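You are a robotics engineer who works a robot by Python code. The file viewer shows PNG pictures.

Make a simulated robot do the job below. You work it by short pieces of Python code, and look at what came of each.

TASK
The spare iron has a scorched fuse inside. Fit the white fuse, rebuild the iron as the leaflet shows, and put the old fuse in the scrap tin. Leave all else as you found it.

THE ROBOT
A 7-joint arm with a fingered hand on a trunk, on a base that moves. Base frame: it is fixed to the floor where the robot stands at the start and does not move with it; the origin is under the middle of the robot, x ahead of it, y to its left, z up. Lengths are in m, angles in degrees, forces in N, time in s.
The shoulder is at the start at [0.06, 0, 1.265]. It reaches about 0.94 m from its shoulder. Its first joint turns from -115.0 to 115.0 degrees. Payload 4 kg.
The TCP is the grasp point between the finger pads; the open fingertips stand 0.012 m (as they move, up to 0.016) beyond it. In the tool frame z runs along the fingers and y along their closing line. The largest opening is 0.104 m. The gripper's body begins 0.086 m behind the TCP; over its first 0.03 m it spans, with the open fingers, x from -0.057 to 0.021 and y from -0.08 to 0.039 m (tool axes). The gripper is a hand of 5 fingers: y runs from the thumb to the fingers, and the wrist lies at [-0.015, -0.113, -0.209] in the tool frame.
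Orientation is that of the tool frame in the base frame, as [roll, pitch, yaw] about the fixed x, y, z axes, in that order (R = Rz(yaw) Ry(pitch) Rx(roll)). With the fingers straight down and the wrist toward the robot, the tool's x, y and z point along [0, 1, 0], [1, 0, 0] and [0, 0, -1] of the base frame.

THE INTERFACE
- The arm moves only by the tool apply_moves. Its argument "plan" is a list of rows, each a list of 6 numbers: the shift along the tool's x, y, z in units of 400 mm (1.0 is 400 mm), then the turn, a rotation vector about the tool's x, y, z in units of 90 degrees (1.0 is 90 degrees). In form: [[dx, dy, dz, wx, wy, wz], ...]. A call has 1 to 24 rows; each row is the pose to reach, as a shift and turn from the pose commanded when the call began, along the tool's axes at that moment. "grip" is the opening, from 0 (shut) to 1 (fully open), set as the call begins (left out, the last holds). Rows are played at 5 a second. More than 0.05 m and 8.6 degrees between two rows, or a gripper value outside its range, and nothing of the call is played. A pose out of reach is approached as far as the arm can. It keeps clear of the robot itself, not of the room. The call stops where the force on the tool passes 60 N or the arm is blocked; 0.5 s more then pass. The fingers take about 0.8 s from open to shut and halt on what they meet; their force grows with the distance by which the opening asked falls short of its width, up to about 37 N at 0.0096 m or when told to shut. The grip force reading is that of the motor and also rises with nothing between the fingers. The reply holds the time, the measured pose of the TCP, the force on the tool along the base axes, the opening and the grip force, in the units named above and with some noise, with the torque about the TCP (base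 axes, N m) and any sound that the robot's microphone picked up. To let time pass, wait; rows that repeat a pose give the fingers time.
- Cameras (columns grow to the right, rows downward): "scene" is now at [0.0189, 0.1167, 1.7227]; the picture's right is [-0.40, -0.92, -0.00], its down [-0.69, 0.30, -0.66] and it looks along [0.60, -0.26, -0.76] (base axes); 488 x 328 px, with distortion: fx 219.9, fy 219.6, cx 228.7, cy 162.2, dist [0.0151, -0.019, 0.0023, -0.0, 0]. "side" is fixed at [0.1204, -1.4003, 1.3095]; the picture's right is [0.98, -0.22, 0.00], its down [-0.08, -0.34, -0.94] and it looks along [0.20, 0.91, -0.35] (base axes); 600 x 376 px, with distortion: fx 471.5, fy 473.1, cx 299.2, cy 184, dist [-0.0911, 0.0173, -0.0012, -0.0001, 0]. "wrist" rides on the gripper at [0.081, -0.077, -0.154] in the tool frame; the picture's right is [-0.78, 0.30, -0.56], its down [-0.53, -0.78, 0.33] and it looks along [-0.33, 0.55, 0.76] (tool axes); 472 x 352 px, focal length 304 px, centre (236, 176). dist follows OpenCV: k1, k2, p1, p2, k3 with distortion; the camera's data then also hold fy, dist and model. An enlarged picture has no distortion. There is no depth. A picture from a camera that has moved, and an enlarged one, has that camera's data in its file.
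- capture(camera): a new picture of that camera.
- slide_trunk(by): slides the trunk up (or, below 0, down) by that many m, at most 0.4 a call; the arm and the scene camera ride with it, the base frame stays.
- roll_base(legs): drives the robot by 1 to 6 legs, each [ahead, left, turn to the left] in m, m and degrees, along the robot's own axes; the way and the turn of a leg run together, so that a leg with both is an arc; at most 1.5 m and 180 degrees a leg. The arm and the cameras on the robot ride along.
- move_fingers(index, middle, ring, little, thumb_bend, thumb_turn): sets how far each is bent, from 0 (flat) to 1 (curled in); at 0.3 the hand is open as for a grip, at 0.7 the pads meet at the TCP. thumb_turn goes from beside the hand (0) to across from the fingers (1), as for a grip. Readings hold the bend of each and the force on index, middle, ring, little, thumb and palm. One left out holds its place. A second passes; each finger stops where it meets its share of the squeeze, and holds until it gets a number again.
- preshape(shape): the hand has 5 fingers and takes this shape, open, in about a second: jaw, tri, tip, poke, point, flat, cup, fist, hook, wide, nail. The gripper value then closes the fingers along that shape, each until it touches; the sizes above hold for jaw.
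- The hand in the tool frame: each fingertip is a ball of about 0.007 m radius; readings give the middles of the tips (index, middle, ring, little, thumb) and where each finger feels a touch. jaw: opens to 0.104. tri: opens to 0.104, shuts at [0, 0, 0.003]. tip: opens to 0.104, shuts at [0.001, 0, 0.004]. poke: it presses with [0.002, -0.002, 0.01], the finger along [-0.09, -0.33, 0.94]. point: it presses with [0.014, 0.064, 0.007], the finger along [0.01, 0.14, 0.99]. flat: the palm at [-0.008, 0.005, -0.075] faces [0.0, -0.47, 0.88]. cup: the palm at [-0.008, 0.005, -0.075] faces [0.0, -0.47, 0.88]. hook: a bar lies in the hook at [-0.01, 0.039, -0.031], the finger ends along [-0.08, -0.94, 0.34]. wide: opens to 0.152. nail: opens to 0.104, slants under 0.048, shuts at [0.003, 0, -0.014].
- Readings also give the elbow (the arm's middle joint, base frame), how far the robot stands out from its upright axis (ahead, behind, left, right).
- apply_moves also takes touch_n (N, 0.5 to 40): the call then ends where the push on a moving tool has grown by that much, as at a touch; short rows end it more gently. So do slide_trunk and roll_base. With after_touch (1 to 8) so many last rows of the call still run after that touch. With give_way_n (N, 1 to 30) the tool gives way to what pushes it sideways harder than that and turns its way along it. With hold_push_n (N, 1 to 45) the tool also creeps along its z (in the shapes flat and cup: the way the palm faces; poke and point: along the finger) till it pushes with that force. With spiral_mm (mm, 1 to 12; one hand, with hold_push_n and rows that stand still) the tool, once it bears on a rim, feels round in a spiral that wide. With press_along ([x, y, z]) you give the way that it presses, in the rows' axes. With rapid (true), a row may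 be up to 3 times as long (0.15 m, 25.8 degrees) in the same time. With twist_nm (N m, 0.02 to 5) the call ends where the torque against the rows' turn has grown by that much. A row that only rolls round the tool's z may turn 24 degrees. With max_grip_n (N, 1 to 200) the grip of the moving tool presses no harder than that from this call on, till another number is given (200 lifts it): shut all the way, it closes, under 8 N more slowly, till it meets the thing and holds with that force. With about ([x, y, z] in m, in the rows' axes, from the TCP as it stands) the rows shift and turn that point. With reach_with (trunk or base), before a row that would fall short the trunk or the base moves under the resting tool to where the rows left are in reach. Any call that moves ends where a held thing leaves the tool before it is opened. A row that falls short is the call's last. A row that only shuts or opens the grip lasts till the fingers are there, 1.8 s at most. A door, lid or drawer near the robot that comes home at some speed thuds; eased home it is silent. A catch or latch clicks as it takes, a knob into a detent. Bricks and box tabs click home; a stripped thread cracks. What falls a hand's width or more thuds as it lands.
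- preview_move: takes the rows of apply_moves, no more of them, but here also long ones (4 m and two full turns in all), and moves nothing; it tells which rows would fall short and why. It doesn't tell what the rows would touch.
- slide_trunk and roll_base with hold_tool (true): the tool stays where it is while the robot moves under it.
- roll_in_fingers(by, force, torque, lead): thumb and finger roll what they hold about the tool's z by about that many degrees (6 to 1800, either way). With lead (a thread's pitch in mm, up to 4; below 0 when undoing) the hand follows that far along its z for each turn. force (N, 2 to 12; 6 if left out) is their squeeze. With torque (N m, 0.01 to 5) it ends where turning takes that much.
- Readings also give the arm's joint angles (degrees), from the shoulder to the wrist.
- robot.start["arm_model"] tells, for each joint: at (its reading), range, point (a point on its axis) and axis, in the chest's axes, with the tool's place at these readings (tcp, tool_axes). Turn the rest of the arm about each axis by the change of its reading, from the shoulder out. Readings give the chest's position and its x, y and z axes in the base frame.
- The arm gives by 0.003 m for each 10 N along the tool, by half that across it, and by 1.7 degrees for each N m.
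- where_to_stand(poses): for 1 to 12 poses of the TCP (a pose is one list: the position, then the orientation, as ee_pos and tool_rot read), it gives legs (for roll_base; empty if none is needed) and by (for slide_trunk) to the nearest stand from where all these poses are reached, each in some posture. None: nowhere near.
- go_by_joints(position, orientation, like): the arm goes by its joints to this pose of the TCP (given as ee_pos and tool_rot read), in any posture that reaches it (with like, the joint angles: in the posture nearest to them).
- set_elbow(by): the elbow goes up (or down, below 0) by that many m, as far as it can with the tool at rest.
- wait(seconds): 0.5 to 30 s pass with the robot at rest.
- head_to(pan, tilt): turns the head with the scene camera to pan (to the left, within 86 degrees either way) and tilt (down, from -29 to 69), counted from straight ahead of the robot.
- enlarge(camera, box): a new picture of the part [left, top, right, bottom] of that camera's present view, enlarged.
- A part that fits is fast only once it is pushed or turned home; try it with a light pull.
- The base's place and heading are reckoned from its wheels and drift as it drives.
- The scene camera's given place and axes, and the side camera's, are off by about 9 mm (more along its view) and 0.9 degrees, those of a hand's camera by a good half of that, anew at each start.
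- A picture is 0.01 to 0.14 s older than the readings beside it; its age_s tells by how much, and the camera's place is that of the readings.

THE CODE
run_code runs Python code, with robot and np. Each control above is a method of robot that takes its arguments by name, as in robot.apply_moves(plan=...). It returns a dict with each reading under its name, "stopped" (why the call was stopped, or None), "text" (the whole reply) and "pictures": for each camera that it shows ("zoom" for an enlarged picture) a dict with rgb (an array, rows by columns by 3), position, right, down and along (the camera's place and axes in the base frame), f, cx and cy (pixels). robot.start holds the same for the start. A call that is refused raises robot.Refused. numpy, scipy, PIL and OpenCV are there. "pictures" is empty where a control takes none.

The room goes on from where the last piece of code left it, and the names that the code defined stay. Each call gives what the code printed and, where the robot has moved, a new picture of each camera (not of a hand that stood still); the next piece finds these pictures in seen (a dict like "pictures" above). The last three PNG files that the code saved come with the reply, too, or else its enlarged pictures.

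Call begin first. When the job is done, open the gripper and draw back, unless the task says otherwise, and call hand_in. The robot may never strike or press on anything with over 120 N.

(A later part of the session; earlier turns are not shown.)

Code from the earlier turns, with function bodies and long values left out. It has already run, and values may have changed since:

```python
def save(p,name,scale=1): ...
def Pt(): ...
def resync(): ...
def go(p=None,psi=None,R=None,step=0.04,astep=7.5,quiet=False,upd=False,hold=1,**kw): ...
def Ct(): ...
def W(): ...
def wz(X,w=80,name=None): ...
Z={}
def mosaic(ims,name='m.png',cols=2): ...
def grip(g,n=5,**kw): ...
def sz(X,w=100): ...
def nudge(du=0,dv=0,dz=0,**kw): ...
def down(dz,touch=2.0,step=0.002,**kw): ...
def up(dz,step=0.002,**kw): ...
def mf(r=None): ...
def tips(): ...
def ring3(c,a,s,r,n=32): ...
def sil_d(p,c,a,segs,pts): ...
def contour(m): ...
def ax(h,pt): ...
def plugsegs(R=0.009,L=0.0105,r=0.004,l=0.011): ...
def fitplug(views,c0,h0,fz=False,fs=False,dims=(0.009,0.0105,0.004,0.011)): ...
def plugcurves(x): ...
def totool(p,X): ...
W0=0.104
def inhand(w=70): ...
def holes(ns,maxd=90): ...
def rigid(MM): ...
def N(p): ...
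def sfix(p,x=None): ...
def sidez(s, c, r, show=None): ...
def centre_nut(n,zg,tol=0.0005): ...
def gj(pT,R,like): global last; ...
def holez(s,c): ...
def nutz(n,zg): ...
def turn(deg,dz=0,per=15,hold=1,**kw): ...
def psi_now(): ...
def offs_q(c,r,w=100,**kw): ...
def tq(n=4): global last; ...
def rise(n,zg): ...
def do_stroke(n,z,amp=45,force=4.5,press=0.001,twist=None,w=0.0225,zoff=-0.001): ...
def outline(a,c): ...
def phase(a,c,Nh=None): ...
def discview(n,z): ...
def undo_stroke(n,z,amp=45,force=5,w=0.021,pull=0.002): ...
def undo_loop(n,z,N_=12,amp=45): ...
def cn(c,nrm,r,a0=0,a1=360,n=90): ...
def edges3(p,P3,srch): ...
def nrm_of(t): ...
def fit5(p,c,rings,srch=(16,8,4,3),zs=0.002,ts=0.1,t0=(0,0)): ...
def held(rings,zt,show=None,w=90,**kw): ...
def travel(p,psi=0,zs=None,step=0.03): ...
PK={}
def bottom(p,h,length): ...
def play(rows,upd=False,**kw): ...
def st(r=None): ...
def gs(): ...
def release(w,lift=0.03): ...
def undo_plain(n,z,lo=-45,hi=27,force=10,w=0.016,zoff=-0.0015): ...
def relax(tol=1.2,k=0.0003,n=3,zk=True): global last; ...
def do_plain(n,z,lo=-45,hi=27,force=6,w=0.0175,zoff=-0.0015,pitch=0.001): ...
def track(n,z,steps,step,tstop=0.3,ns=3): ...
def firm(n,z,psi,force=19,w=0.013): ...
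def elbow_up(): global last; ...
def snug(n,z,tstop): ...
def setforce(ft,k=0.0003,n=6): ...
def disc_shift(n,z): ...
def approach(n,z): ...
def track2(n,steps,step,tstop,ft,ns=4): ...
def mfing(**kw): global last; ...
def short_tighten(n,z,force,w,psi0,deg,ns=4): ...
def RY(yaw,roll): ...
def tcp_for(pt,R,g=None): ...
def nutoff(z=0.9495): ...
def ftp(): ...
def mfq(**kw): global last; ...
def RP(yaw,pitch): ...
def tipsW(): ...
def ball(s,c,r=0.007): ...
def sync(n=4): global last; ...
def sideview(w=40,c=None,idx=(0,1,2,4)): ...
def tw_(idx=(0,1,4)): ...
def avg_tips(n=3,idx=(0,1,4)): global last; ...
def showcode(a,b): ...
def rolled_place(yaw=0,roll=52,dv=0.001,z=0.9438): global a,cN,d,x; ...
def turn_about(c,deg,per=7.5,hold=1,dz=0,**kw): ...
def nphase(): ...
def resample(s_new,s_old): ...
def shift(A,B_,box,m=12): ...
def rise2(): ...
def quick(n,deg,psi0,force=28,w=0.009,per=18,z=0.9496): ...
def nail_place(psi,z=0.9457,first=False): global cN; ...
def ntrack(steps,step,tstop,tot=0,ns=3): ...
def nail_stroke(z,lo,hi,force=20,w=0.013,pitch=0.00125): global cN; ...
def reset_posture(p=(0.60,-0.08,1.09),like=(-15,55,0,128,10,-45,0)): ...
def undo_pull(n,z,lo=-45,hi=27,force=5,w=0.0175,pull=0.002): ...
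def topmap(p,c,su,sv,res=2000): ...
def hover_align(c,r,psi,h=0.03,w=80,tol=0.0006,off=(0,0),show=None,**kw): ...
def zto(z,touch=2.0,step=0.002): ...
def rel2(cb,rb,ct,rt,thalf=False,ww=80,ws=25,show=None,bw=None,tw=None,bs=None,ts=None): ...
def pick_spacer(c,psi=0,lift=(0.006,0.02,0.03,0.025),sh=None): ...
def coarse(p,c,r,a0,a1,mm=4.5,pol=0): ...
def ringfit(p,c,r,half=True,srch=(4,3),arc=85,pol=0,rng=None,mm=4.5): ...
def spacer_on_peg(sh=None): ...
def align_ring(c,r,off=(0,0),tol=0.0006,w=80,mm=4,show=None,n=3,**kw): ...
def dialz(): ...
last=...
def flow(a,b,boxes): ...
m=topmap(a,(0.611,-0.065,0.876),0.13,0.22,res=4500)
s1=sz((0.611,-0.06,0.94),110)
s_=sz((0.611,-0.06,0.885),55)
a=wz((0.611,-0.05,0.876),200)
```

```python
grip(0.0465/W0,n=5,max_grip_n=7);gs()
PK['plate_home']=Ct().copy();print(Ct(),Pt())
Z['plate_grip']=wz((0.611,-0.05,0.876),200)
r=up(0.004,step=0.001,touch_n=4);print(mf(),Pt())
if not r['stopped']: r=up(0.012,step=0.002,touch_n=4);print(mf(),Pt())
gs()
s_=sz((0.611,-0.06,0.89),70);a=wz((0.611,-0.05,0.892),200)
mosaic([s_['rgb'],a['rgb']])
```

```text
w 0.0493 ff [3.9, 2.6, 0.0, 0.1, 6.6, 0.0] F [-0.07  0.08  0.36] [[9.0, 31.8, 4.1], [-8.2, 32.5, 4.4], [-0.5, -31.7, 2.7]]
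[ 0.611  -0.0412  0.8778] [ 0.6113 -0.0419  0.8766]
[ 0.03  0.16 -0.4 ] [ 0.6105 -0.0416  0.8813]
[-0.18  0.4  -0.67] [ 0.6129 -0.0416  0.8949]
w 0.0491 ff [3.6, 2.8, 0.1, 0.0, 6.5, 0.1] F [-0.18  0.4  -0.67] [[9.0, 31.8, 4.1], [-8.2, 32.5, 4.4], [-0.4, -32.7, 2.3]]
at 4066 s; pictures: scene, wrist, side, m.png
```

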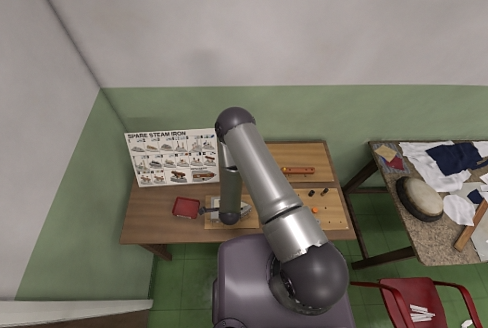

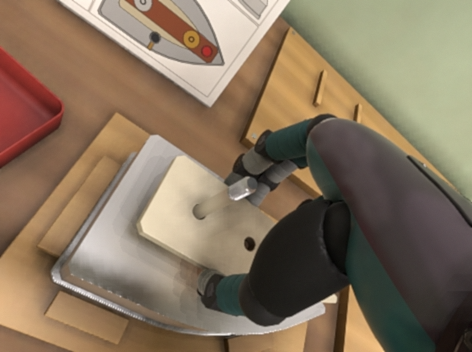

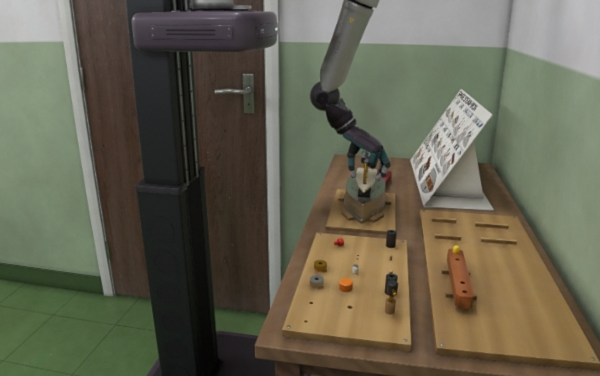

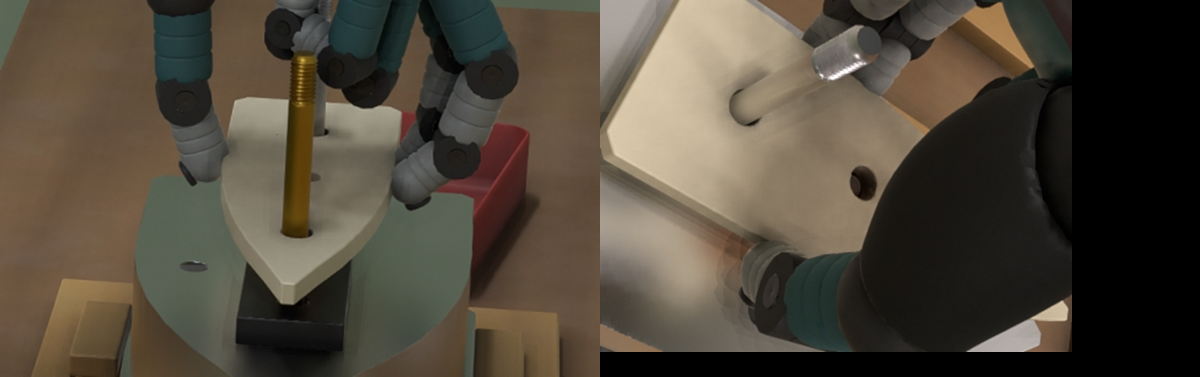

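```python
for dz in (0.02,0.02,0.018):
    r=up(dz,step=0.002,touch_n=3);print(mf(),Pt())
    if r['stopped']: break
ims=[]
if not r['stopped']:
    Z['plate_tip_w']=wz((0.611,-0.05,0.95),200);Z['plate_tip_s']=sz((0.611,-0.06,0.95),70);PK['plate_tip']=Ct().copy()
    ims+=[Z['plate_tip_s']['rgb'],Z['plate_tip_w']['rgb']]
    r=up(0.012,step=0.002,touch_n=3);print(mf(),Pt())
gs()
Z['plate_above_s']=sz((0.611,-0.06,0.95),70);Z['plate_above_w']=wz((0.611,-0.05,0.96),200)
mosaic(ims+[Z['plate_above_s']['rgb'],Z['plate_above_w']['rgb']])
```

```text
[ 0.02  1.   -0.77] [ 0.6111 -0.0423  0.9135]
[ 0.14  0.26 -0.36] [ 0.6108 -0.0399  0.9342]
[ 0.06 -0.06 -0.9 ] [ 0.6111 -0.0404  0.9518]
[ 0.4   0.03 -0.61] [ 0.6106 -0.0414  0.9626]
w 0.0487 ff [4.2, 2.6, 0.0, 0.0, 6.7, 0.0] F [ 0.4   0.03 -0.61] [[9.0, 31.8, 4.1], [-8.4, 32.6, 3.5], [0.6, -31.9, 2.8]]
at 4076 s; pictures: scene, wrist, side, m.png
```

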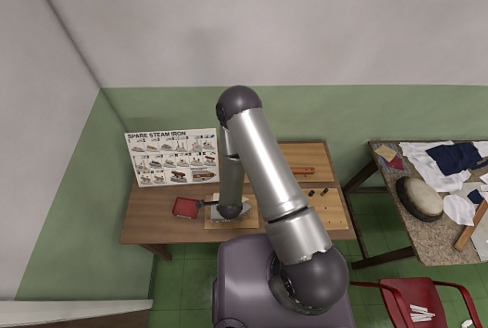

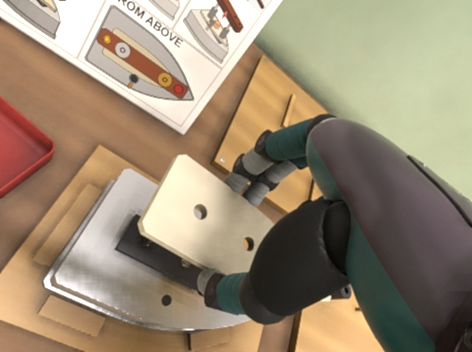

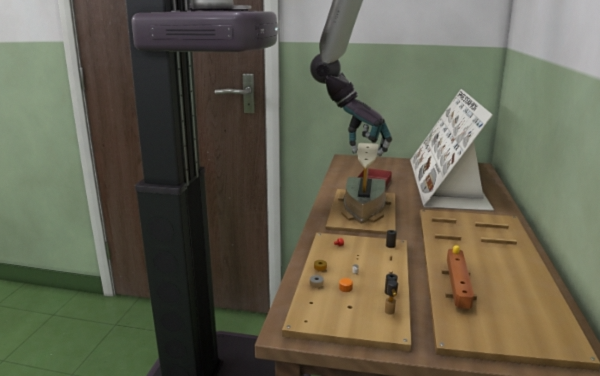

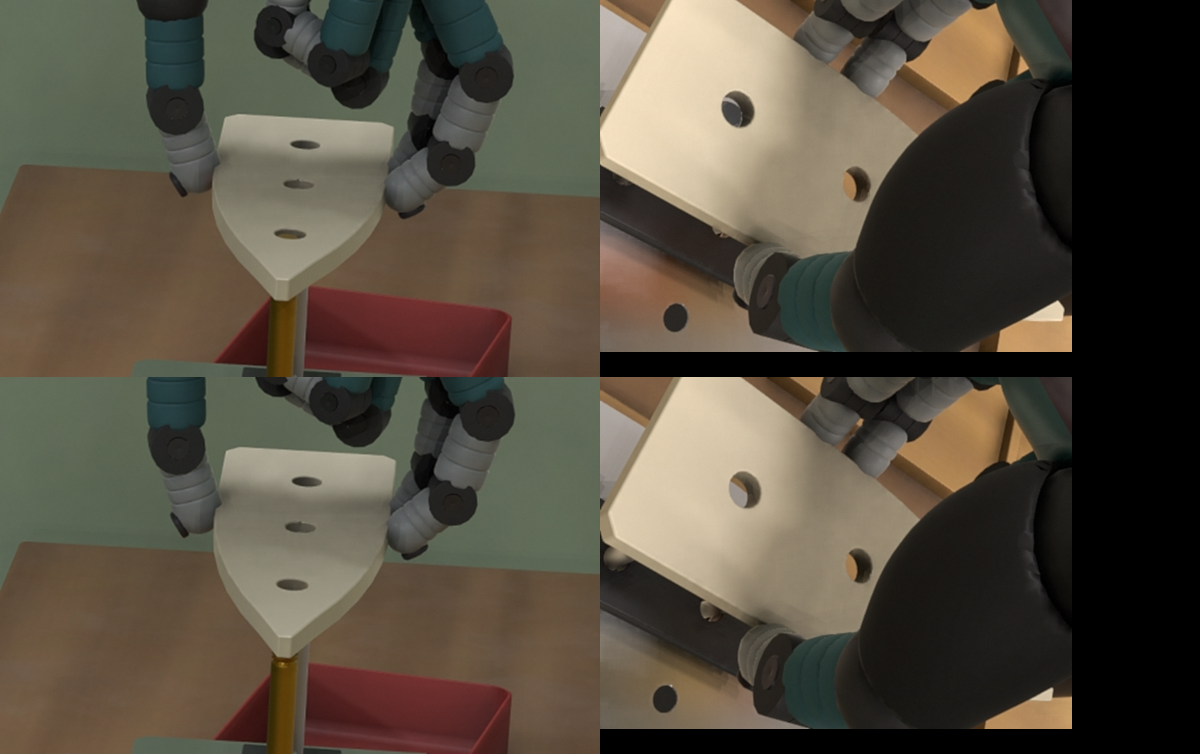

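```python
up(0.025,step=0.008)
go((0.72,-0.10,0.99),0,step=0.02,upd=True,quiet=True)
go((0.815,-0.158,0.97),0,step=0.02,upd=True,quiet=True)
go((0.815,-0.158,0.87),0,step=0.015,upd=True)
gs()
s_=sz((0.83,-0.177,0.84),130);a=W()
mosaic([s_['rgb'],a['rgb']])
```

```text
t 4083.3  | P [ 0.8145 -0.1573  0.8714] rv [-0.2  0.  -0.2] F [-0.6  0.2  0. ] w 0.0484 ff [3.8, 2.7, 0.0, 0.0, 6.4, 0.0] []
w 0.0484 ff [3.8, 2.7, 0.0, 0.0, 6.4, 0.0] F None [[9.0, 31.8, 4.1], [-8.9, 32.5, 4.5], [1.1, -31.9, 3.2]]
at 4083 s; pictures: scene, wrist, side, m.png
```

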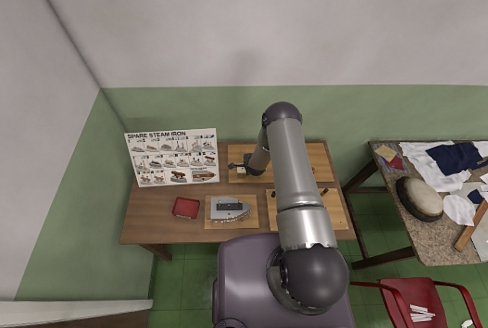

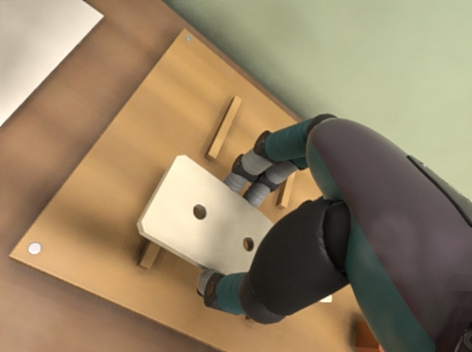

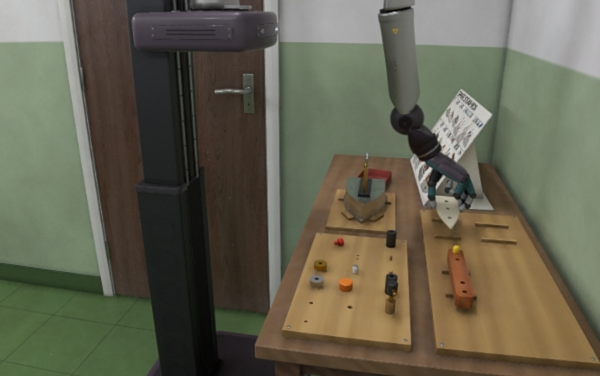

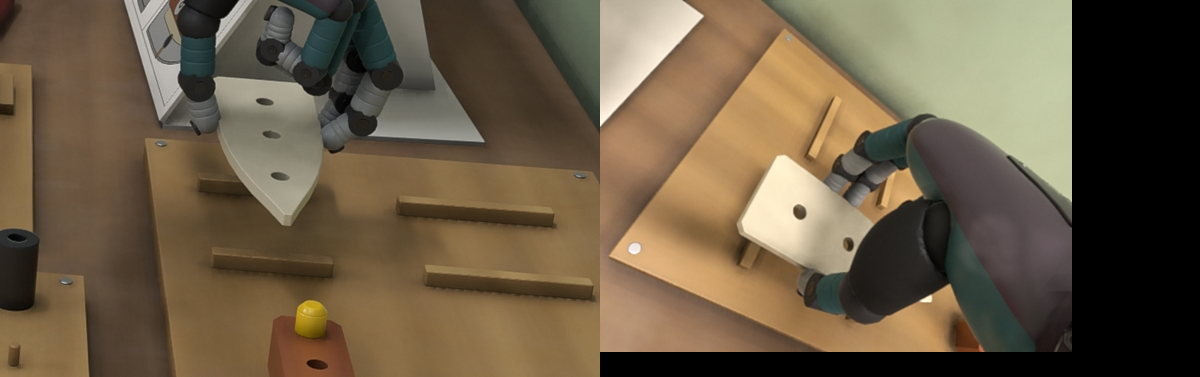

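```python
go((0.815,-0.158,0.84),0,step=0.006,quiet=True)
r=down(0.016,touch=2.0,step=0.001)
gs()
s_=sz((0.815,-0.177,0.83),70)
mosaic([s_['rgb'],W()['rgb']])
```

```text
t 4088.0 stopped in row 12: the force on th | P [ 0.8145 -0.1589  0.8312] rv [-0.2  0.  -0.2] F [ 0.6 -0.3 -0.6] w 0.0486 ff [3.5, 3.1, 0.0, 0.0, 6.7, 0.0] []
w 0.0486 ff [3.5, 3.1, 0.0, 0.0, 6.7, 0.0] F None [[9.0, 31.8, 4.1], [-8.9, 32.5, 4.5], [0.2, -32.7, 3.0]]
at 4088 s; pictures: scene, wrist, side, m.png
```

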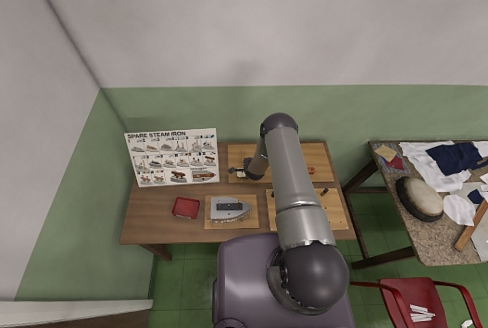

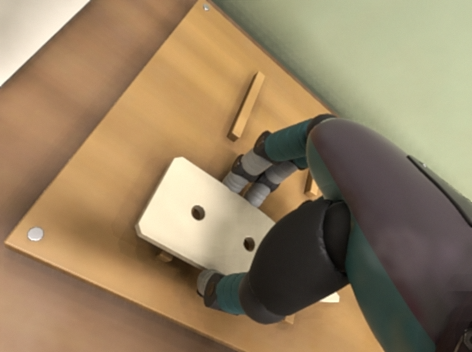

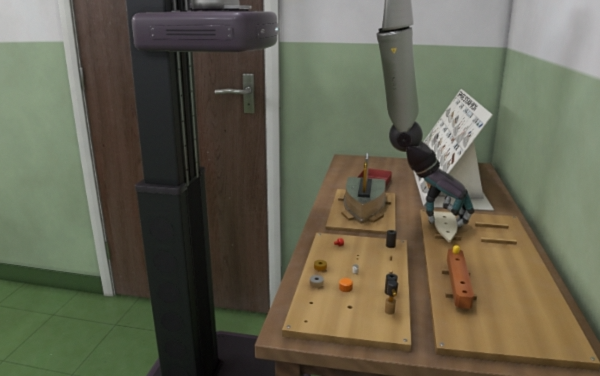

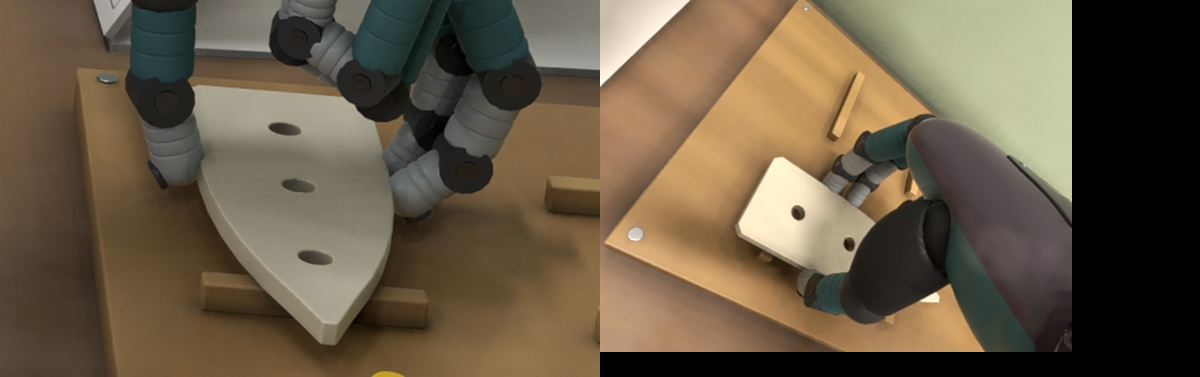

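```python
nudge(0,0,-0.0005,hold=2);print(mf())
PK['plate']=Pt().copy()
release(0.066,0.04)
Z['plate_park']=wz((0.815,-0.17,0.829),260)
travel((0.611,-0.045,1.0),0)
a=wz((0.611,-0.06,0.87),260);Z['cover_home']=a
s_=sz((0.611,-0.06,0.866),100);Z['cover_home_side']=s_
m=topmap(a,(0.611,-0.065,0.870),0.13,0.22,res=4500)
save(m,'a.png');mosaic([Z['plate_park']['rgb'],s_['rgb']])
```

```text
[-0.35 -0.51 -0.39]
at 4099 s; pictures: scene, wrist, side, a.png, m.png
```

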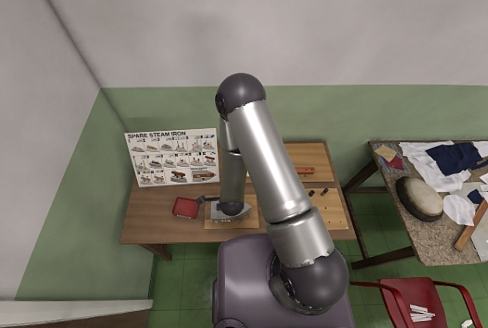

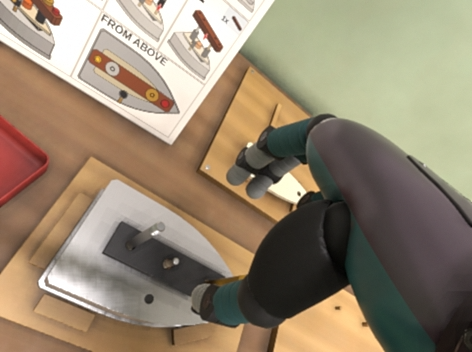

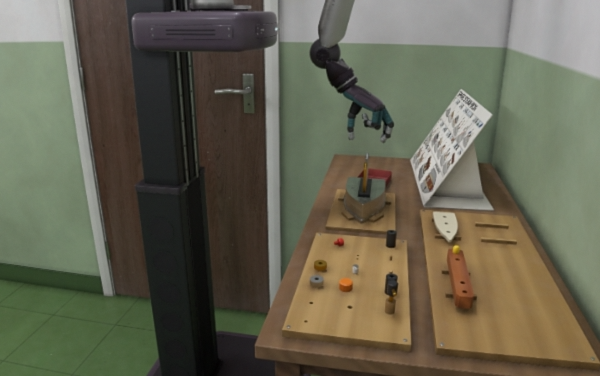

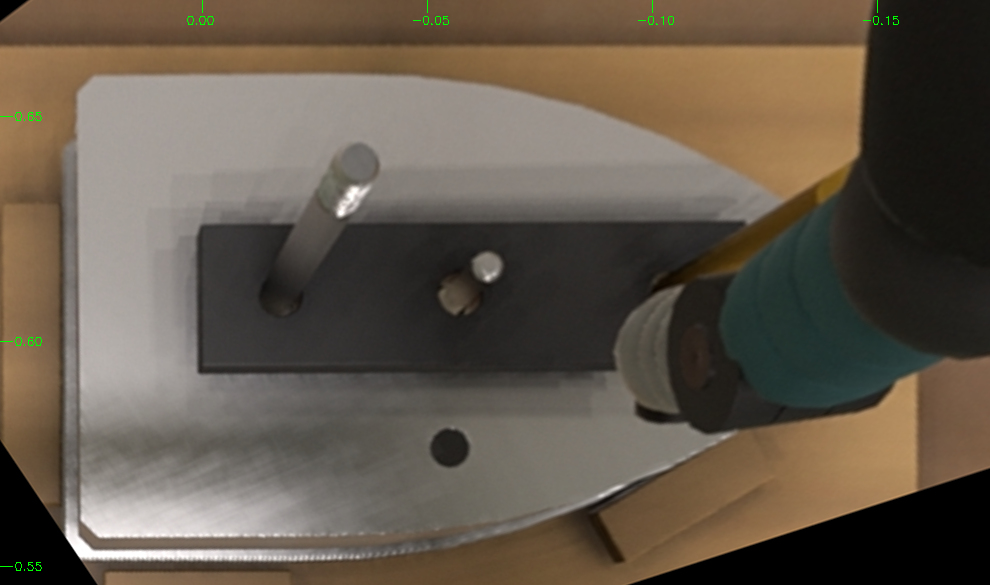

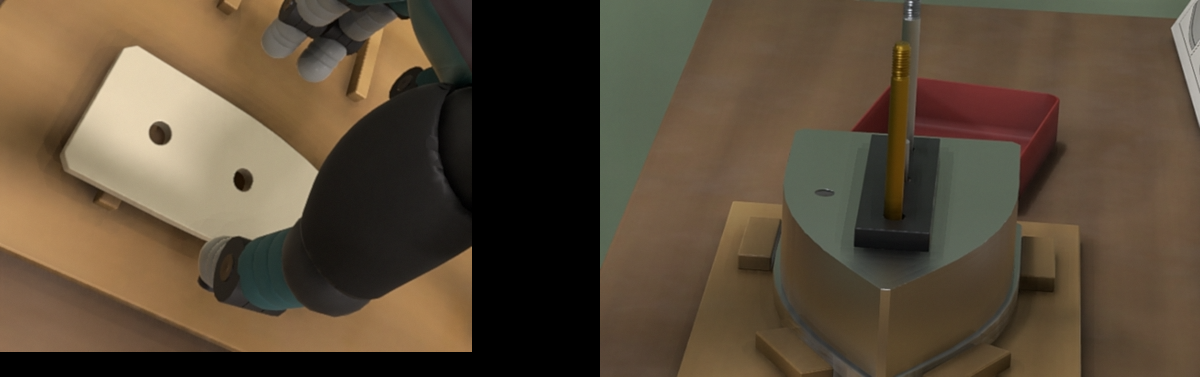

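```python
grip(0.046/W0,n=4,max_grip_n=6)
go((0.6105,-0.049,0.96),0,upd=True,step=0.012)
zto(0.925,step=0.003)
r=zto(0.885,step=0.002)
s_=sz((0.611,-0.10,0.868),40)
save(s_,'a.png',1.5)
s1=sz((0.611,-0.06,0.92),100);a=wz((0.611,-0.06,0.89),260)
mosaic([s1['rgb'],a['rgb']])
print((np.array(last['fingertips'])*1000).round(1))
```

```text
t 4101.7  | P [ 0.6103 -0.0482  0.9605] rv [ 0.3  0.2 -0.2] F [ 0.1 -0.6 -0.1] w 0.0466 ff [0.0, 0.1, 0.1, 0.0, 0.1, 0.1] []
t 4104.7  | P [ 0.6098 -0.0504  0.9254] rv [ 0.3  0.2 -0.2] F [ 0.2 -0.3 -0.7] w 0.0466 ff [0.0, 0.1, 0.0, 0.0, 0.0, 0.1] []
t 4109.5  | P [ 0.6128 -0.0485  0.8854] rv [ 0.3  0.2 -0.2] F [ 0.2 -0.3 -0.5] w 0.0466 ff [0.0, 0.1, 0.0, 0.0, 0.0, 0.0] []
[[  9.4  29.6   3.8]
 [ -8.7  29.8   4.4]
 [-25.9  -6.8 -55.2]
 [-36.4  -8.  -62.3]
 [ -0.7 -31.    3.1]]
at 4110 s; pictures: scene, wrist, side, a.png, m.png
```

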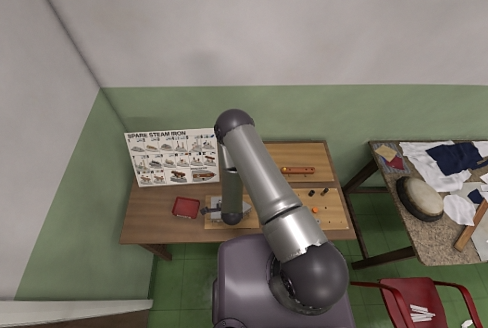

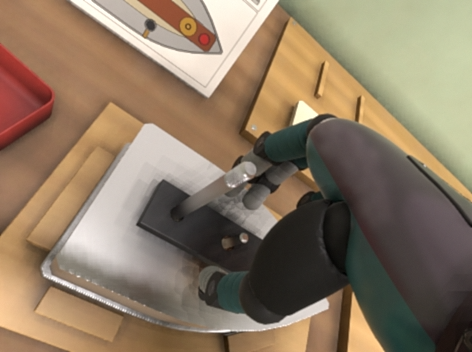

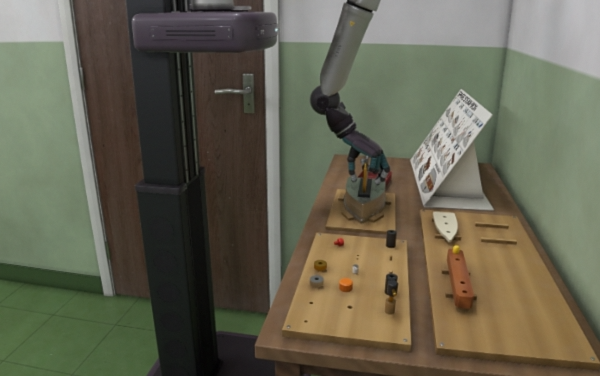

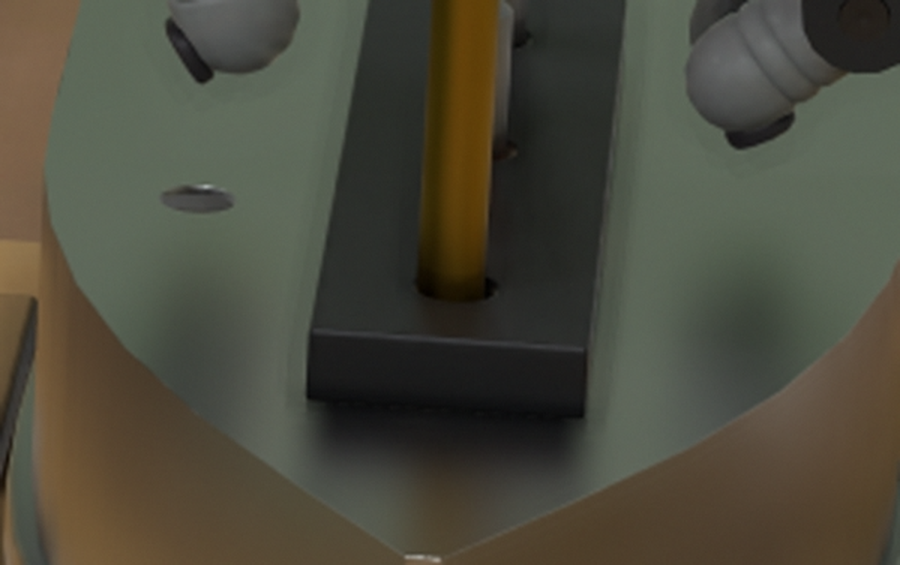

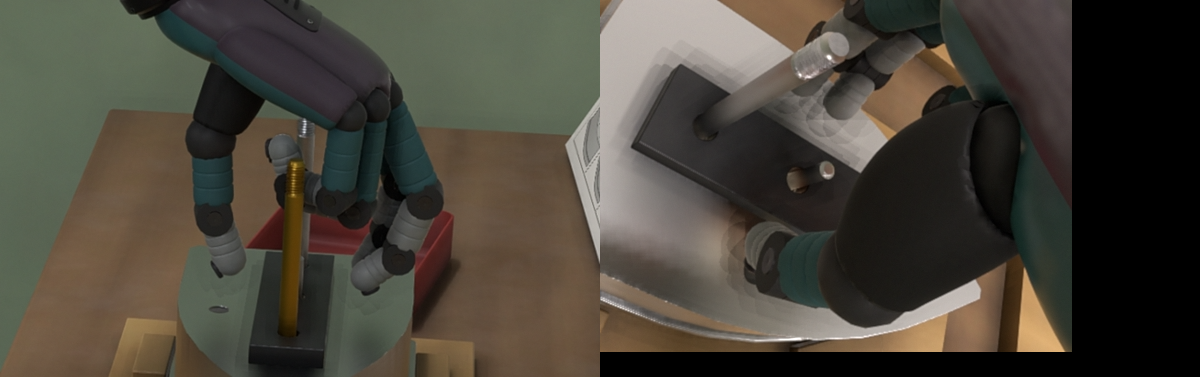

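```python
grip(0.038/W0,n=4,max_grip_n=6)
r=down(0.017,touch=2.0,step=0.001)
print(last.get('touches') or {k:last[k] for k in last if 'touch' in k})
gs()
s_=sz((0.611,-0.06,0.868),45)
s1=sz((0.611,-0.06,0.92),100)
mosaic([s_['rgb'],s1['rgb']])
```

```text
t 4114.7 stopped in row 15: the force on th | P [ 0.6111 -0.0489  0.873 ] rv [ 0.3  0.2 -0.2] F [ 0.5  0.8 -0.9] w 0.039 ff [0.1, 0.0, 0.1, 0.0, 0.0, 0.0] []
{}
w 0.039 ff [0.1, 0.0, 0.1, 0.0, 0.0, 0.0] F None [[8.7, 26.2, 3.9], [-9.6, 25.8, 2.8], [0.2, -27.2, 2.7]]
at 4115 s; pictures: scene, wrist, side, m.png
```

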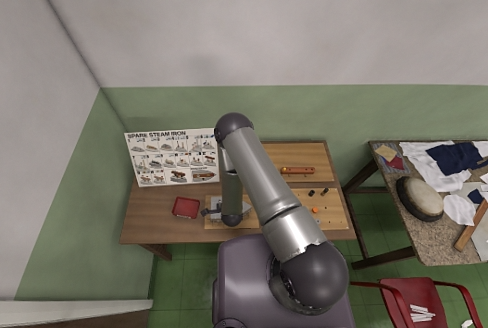

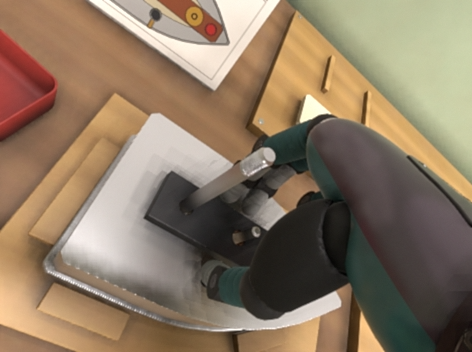

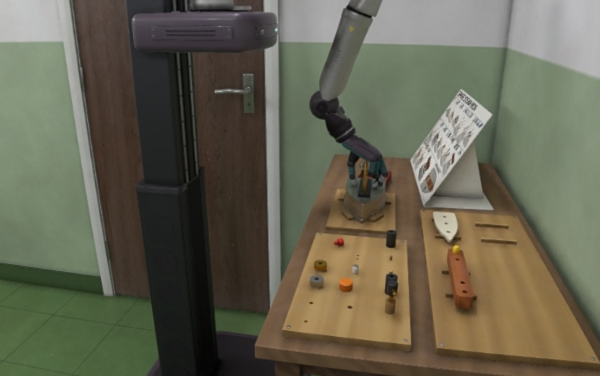

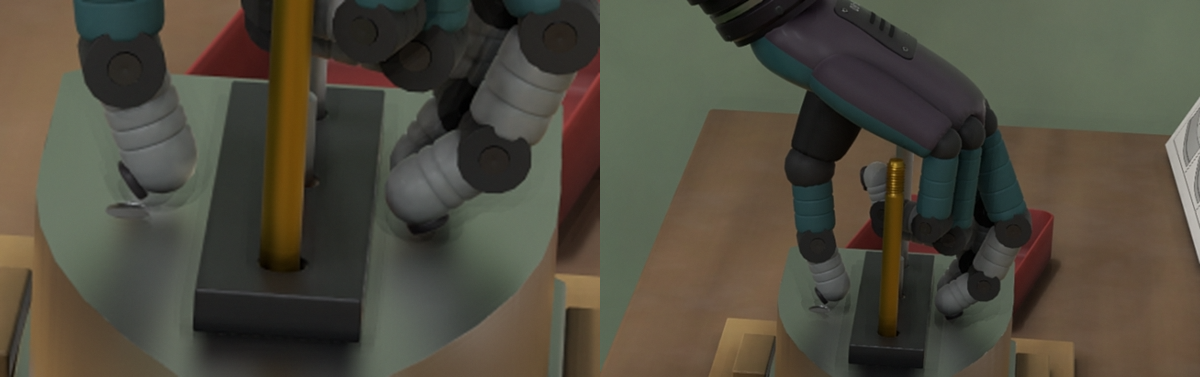

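```python
sync()
go((0.6108,-0.049,0.8728),0,step=0.002,hold=2);print(mf())
grip(0.028/W0,n=5,max_grip_n=10);gs()
grip(0.021/W0,n=5,max_grip_n=24);gs()
t0=tq();print(t0,Pt(),Ct())
PK['cover_home']=Pt().copy()
Z['cover_grip']=wz((0.611,-0.05,0.87),240)
s0=sz((0.611,-0.08,0.855),90)
r=up(0.005,step=0.001);print(mf(),Pt(),tq()-t0);gs()
s_=sz((0.611,-0.08,0.855),90)
mosaic([s0['rgb'],s_['rgb'],Z['cover_grip']['rgb'],wz((0.611,-0.05,0.875),240)['rgb']])
```

```text
t 4117.5  | P [ 0.6102 -0.0486  0.8732] rv [-0.3 -0.2  0.2] F [0.3 0.1 1.9] w 0.0389 ff [0.1, 0.1, 0.0, 0.1, 1.8, 0.0] []
[ 0.12 -0.32  1.87]
w 0.0307 ff [3.9, 4.1, 0.0, 0.0, 7.6, 0.0] F [0.37 0.33 1.47] [[7.9, 22.0, 3.7], [-7.5, 22.0, 3.5], [-0.5, -21.1, 1.4]]
w 0.0269 ff [11.0, 10.6, 0.0, 0.1, 21.0, 0.0] F [ 0.38  0.67 -0.19] [[9.3, 20.7, 4.0], [-8.3, 21.2, 2.5], [0.0, -19.9, 2.4]]
[ 0.012  0.03  -0.02 ] [ 0.61   -0.0485  0.8735] [ 0.6108 -0.049   0.8728]
[0.36 0.22 2.02] [ 0.6106 -0.0492  0.879 ] [-0.006 -0.071  0.013]
w 0.0223 ff [3.6, 1.7, 0.0, 0.0, 1.8, 0.0] F [ 1.39 -0.42  3.7 ] [[8.1, 16.1, 2.9], [-8.8, 18.7, 3.3], [0.1, -15.3, 1.9]]
at 4126 s; pictures: scene, wrist, side, m.png
```

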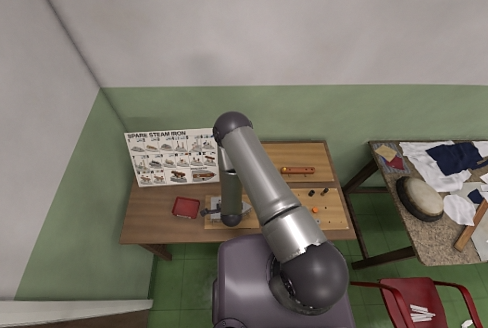

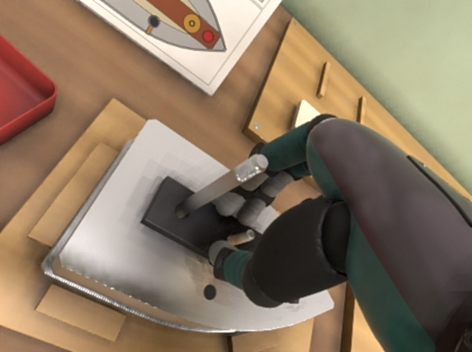

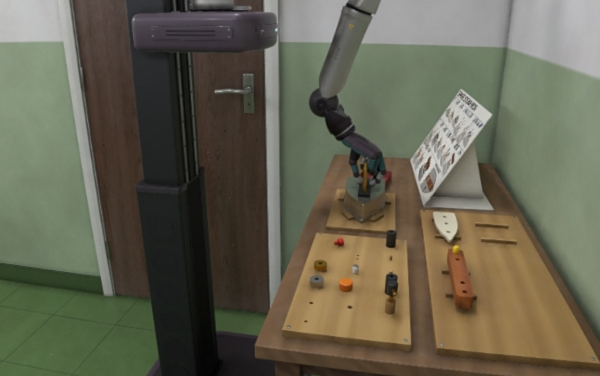

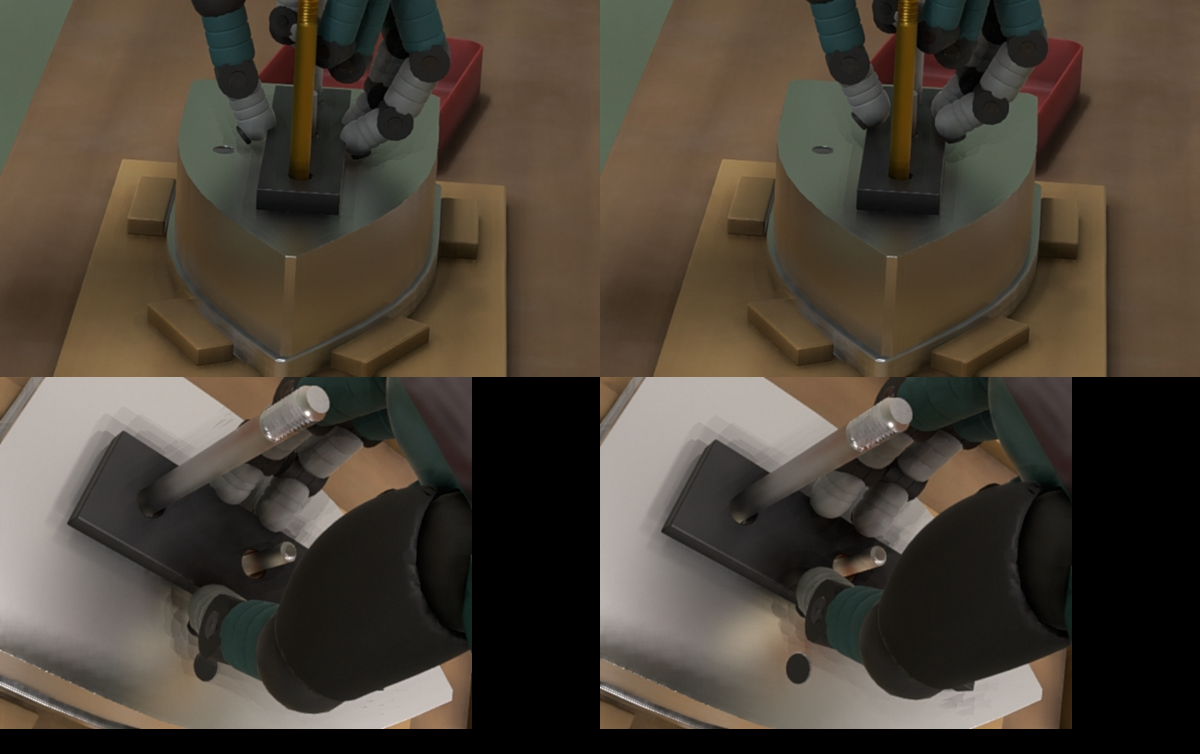

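```python
grip(0.046/W0,n=4,max_grip_n=10)
up(0.04,step=0.004,touch_n=4);up(0.05,step=0.008);up(0.04,step=0.008)
last=robot.preshape(shape='wide');resync()
print(last['grip_width'],(np.array(last['fingertips'])*1000).round(1).tolist())
WW=0.152
for w in (0.125,0.115,0.105,0.097):
    grip(w/WW,n=5);print(w,last['grip_width'],(np.array(last['fingertips'])*1000).round(1).tolist())
grip(0.122/WW,n=5)
s_=sz((0.611,-0.05,1.02),130)
mosaic([s_['rgb'],W()['rgb']])
```

```text
0.1496 [[6.9, 82.2, -12.7], [-10.8, 79.7, -11.0], [-28.0, 78.8, -13.6], [-47.4, 72.2, -31.1], [-1.0, -83.1, -13.7]]
0.125 0.1248 [[5.8, 69.0, -4.5], [-10.7, 69.8, -2.3], [-28.5, 70.0, -5.8], [-42.0, 67.0, -27.2], [0.1, -70.3, -3.4]]
0.115 0.1144 [[5.8, 64.4, -0.2], [-10.7, 65.2, 0.7], [-27.9, 65.3, -2.6], [-43.7, 62.7, -22.7], [-0.2, -65.5, -1.2]]
0.105 0.0986 [[6.0, 59.3, 1.8], [-11.4, 59.9, 3.6], [-27.1, 60.0, -0.2], [-43.0, 58.1, -19.4], [-0.1, -60.7, 1.1]]
0.097 0.094 [[6.6, 55.4, 3.5], [-11.5, 56.2, 4.6], [-26.7, 56.0, -0.4], [-42.9, 55.2, -18.2], [-1.1, -56.9, 2.5]]
at 4145 s; pictures: scene, wrist, side, m.png
```

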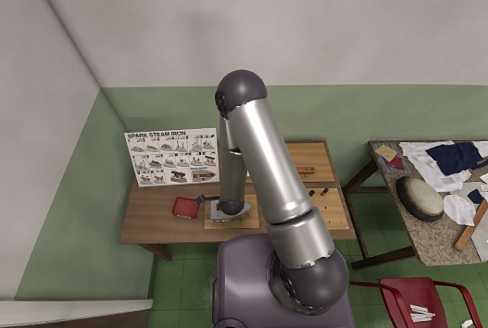

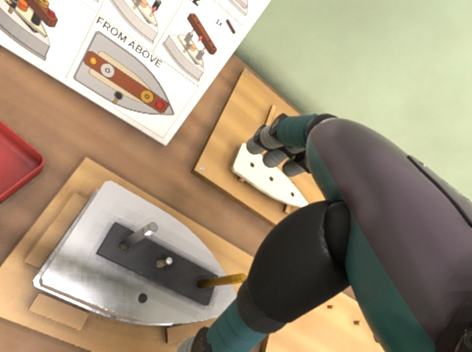

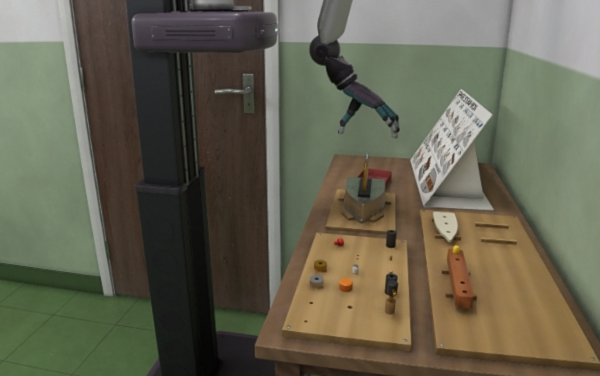

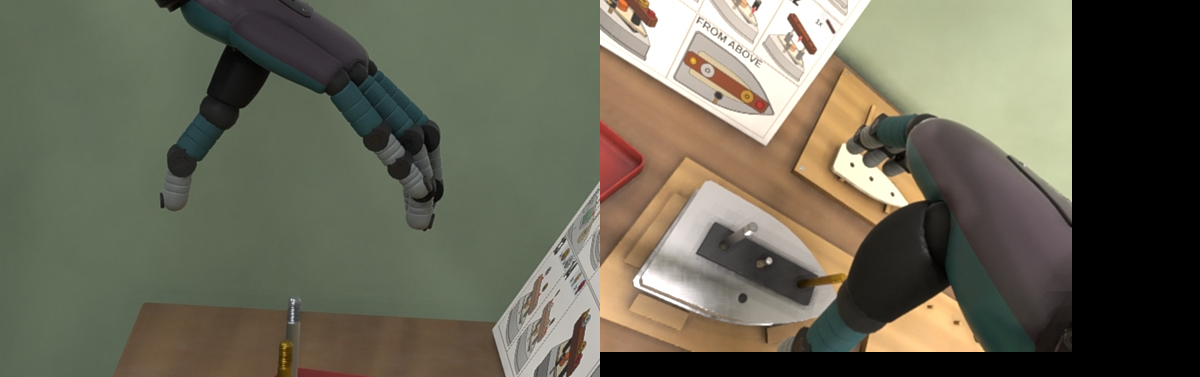

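```python
grip(0.119/WW,n=4,max_grip_n=10)
go((0.6103,-0.043,0.95),0,upd=True,step=0.012)
go((0.6103,-0.043,0.90),0,upd=True,step=0.008)
r=zto(0.872,step=0.002)
s0=sz((0.611,-0.06,0.905),120)
if not r['stopped']: r=zto(0.853,step=0.001)
gs()
s_=sz((0.611,-0.06,0.905),120)
mosaic([s0['rgb'],s_['rgb'],W()['rgb']])
```

```text
t 4147.6  | P [ 0.6107 -0.0427  0.9498] rv [-0.   0.1  0.2] F [-0.2  0.5 -0.2] w 0.1189 ff [0.1, 0.0, 0.0, 0.1, 0.0, 0.1] []
t 4149.4  | P [ 0.6105 -0.043   0.9005] rv [-0.   0.1  0.2] F [0.4 0.1 0.2] w 0.1189 ff [0.0, 0.1, 0.0, 0.0, 0.0, 0.0] []
t 4153.0  | P [ 0.6101 -0.0435  0.8726] rv [-0.   0.2  0.2] F [-0.4 -0.6  0.1] w 0.1189 ff [0.1, 0.0, 0.0, 0.0, 0.1, 0.1] []
t 4157.6  | P [ 0.6097 -0.0431  0.8539] rv [-0.   0.1  0.2] F [-0.3 -0.2 -0.4] w 0.1189 ff [0.1, 0.1, 0.1, 0.0, 0.1, 0.1] []
w 0.1189 ff [0.1, 0.1, 0.1, 0.0, 0.1, 0.1] F [ 0.32  0.04 -0.12] [[5.8, 65.9, -1.8], [-10.5, 67.6, 0.2], [0.0, -65.2, -2.2]]
at 4158 s; pictures: scene, wrist, side, m.png
```

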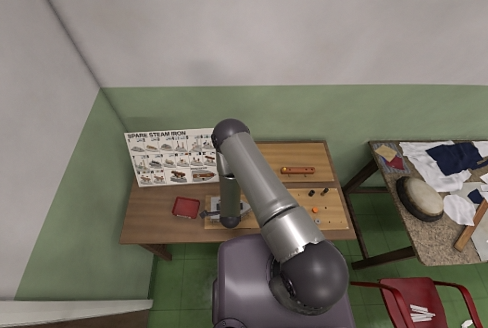

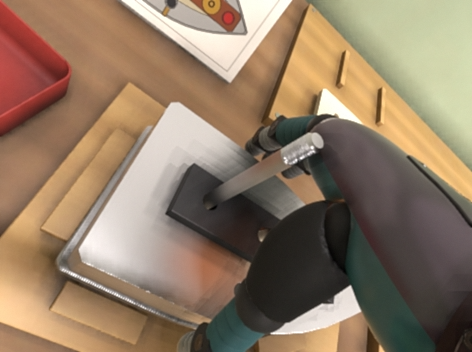

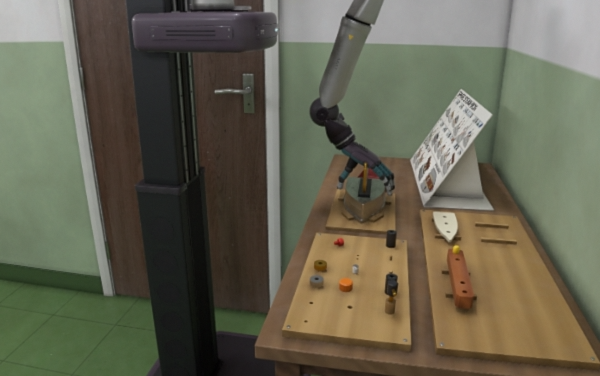

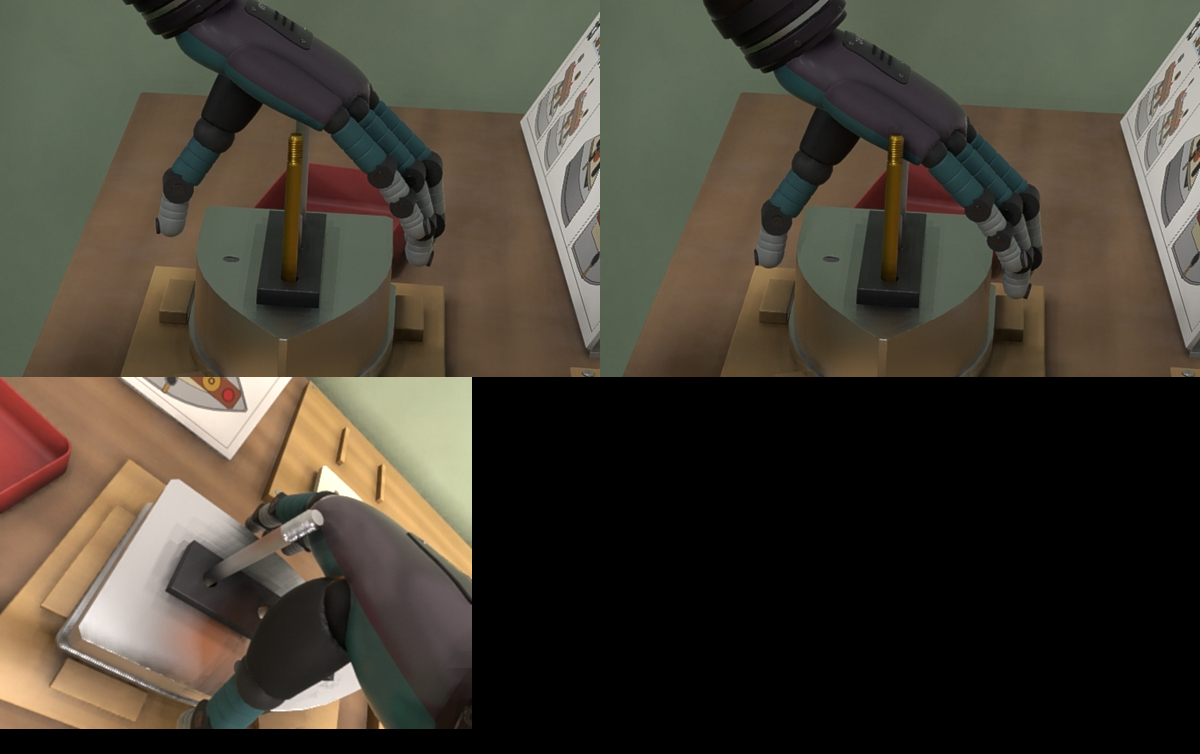

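```python
r=zto(0.850,step=0.001)
grip(0.108/WW,n=4,max_grip_n=10);gs()
grip(0.102/WW,n=5);gs()
grip(0.096/WW,n=5,max_grip_n=20);gs()
t0=tq();print(t0,Pt(),Ct())
PK['cover_home']=Pt().copy()
Z['cover_grip']=W()
s0=sz((0.611,-0.08,0.855),90)
r=up(0.005,step=0.001);print(mf(),Pt(),tq()-t0);gs()
s_=sz((0.611,-0.08,0.855),90)
mosaic([s0['rgb'],s_['rgb'],Z['cover_grip']['rgb'],W()['rgb']])
```

```text
t 4159.0  | P [ 0.6101 -0.044   0.8499] rv [-0.   0.1  0.2] F [-0.3 -0.8  0.7] w 0.1189 ff [0.1, 0.0, 0.1, 0.0, 0.0, 0.0] []
w 0.1086 ff [3.9, 0.0, 0.0, 0.0, 3.5, 0.0] F [-0.35 -0.09  1.15] [[6.2, 62.4, 1.2], [-10.5, 60.0, 2.6], [-0.1, -60.9, 1.0]]
w 0.1023 ff [8.4, 0.7, 0.5, 0.0, 9.4, 0.0] F [-0.19 -0.46  4.92] [[6.2, 62.4, 1.2], [-10.8, 57.9, 3.9], [-0.1, -63.1, 0.2]]
w 0.1032 ff [8.4, 0.7, 0.4, 0.0, 10.0, 0.1] F [-0.25 -0.36  6.63] [[6.2, 62.4, 1.2], [-10.8, 57.9, 3.9], [0.2, -61.7, 1.3]]
[ 0.031 -0.041 -0.008] [ 0.6101 -0.0436  0.851 ] [ 0.6104 -0.043   0.8494]
[ 1.53 -1.07  0.06] [ 0.6093 -0.0437  0.8557] [0.015 0.106 0.013]
w 0.101 ff [14.2, 4.9, 2.3, 0.1, 20.6, 0.0] F [ 0.34 -0.72  4.05] [[4.7, 61.1, 1.6], [-11.4, 57.7, 4.6], [-1.0, -58.7, 1.9]]
at 4169 s; pictures: scene, wrist, side, m.png
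```

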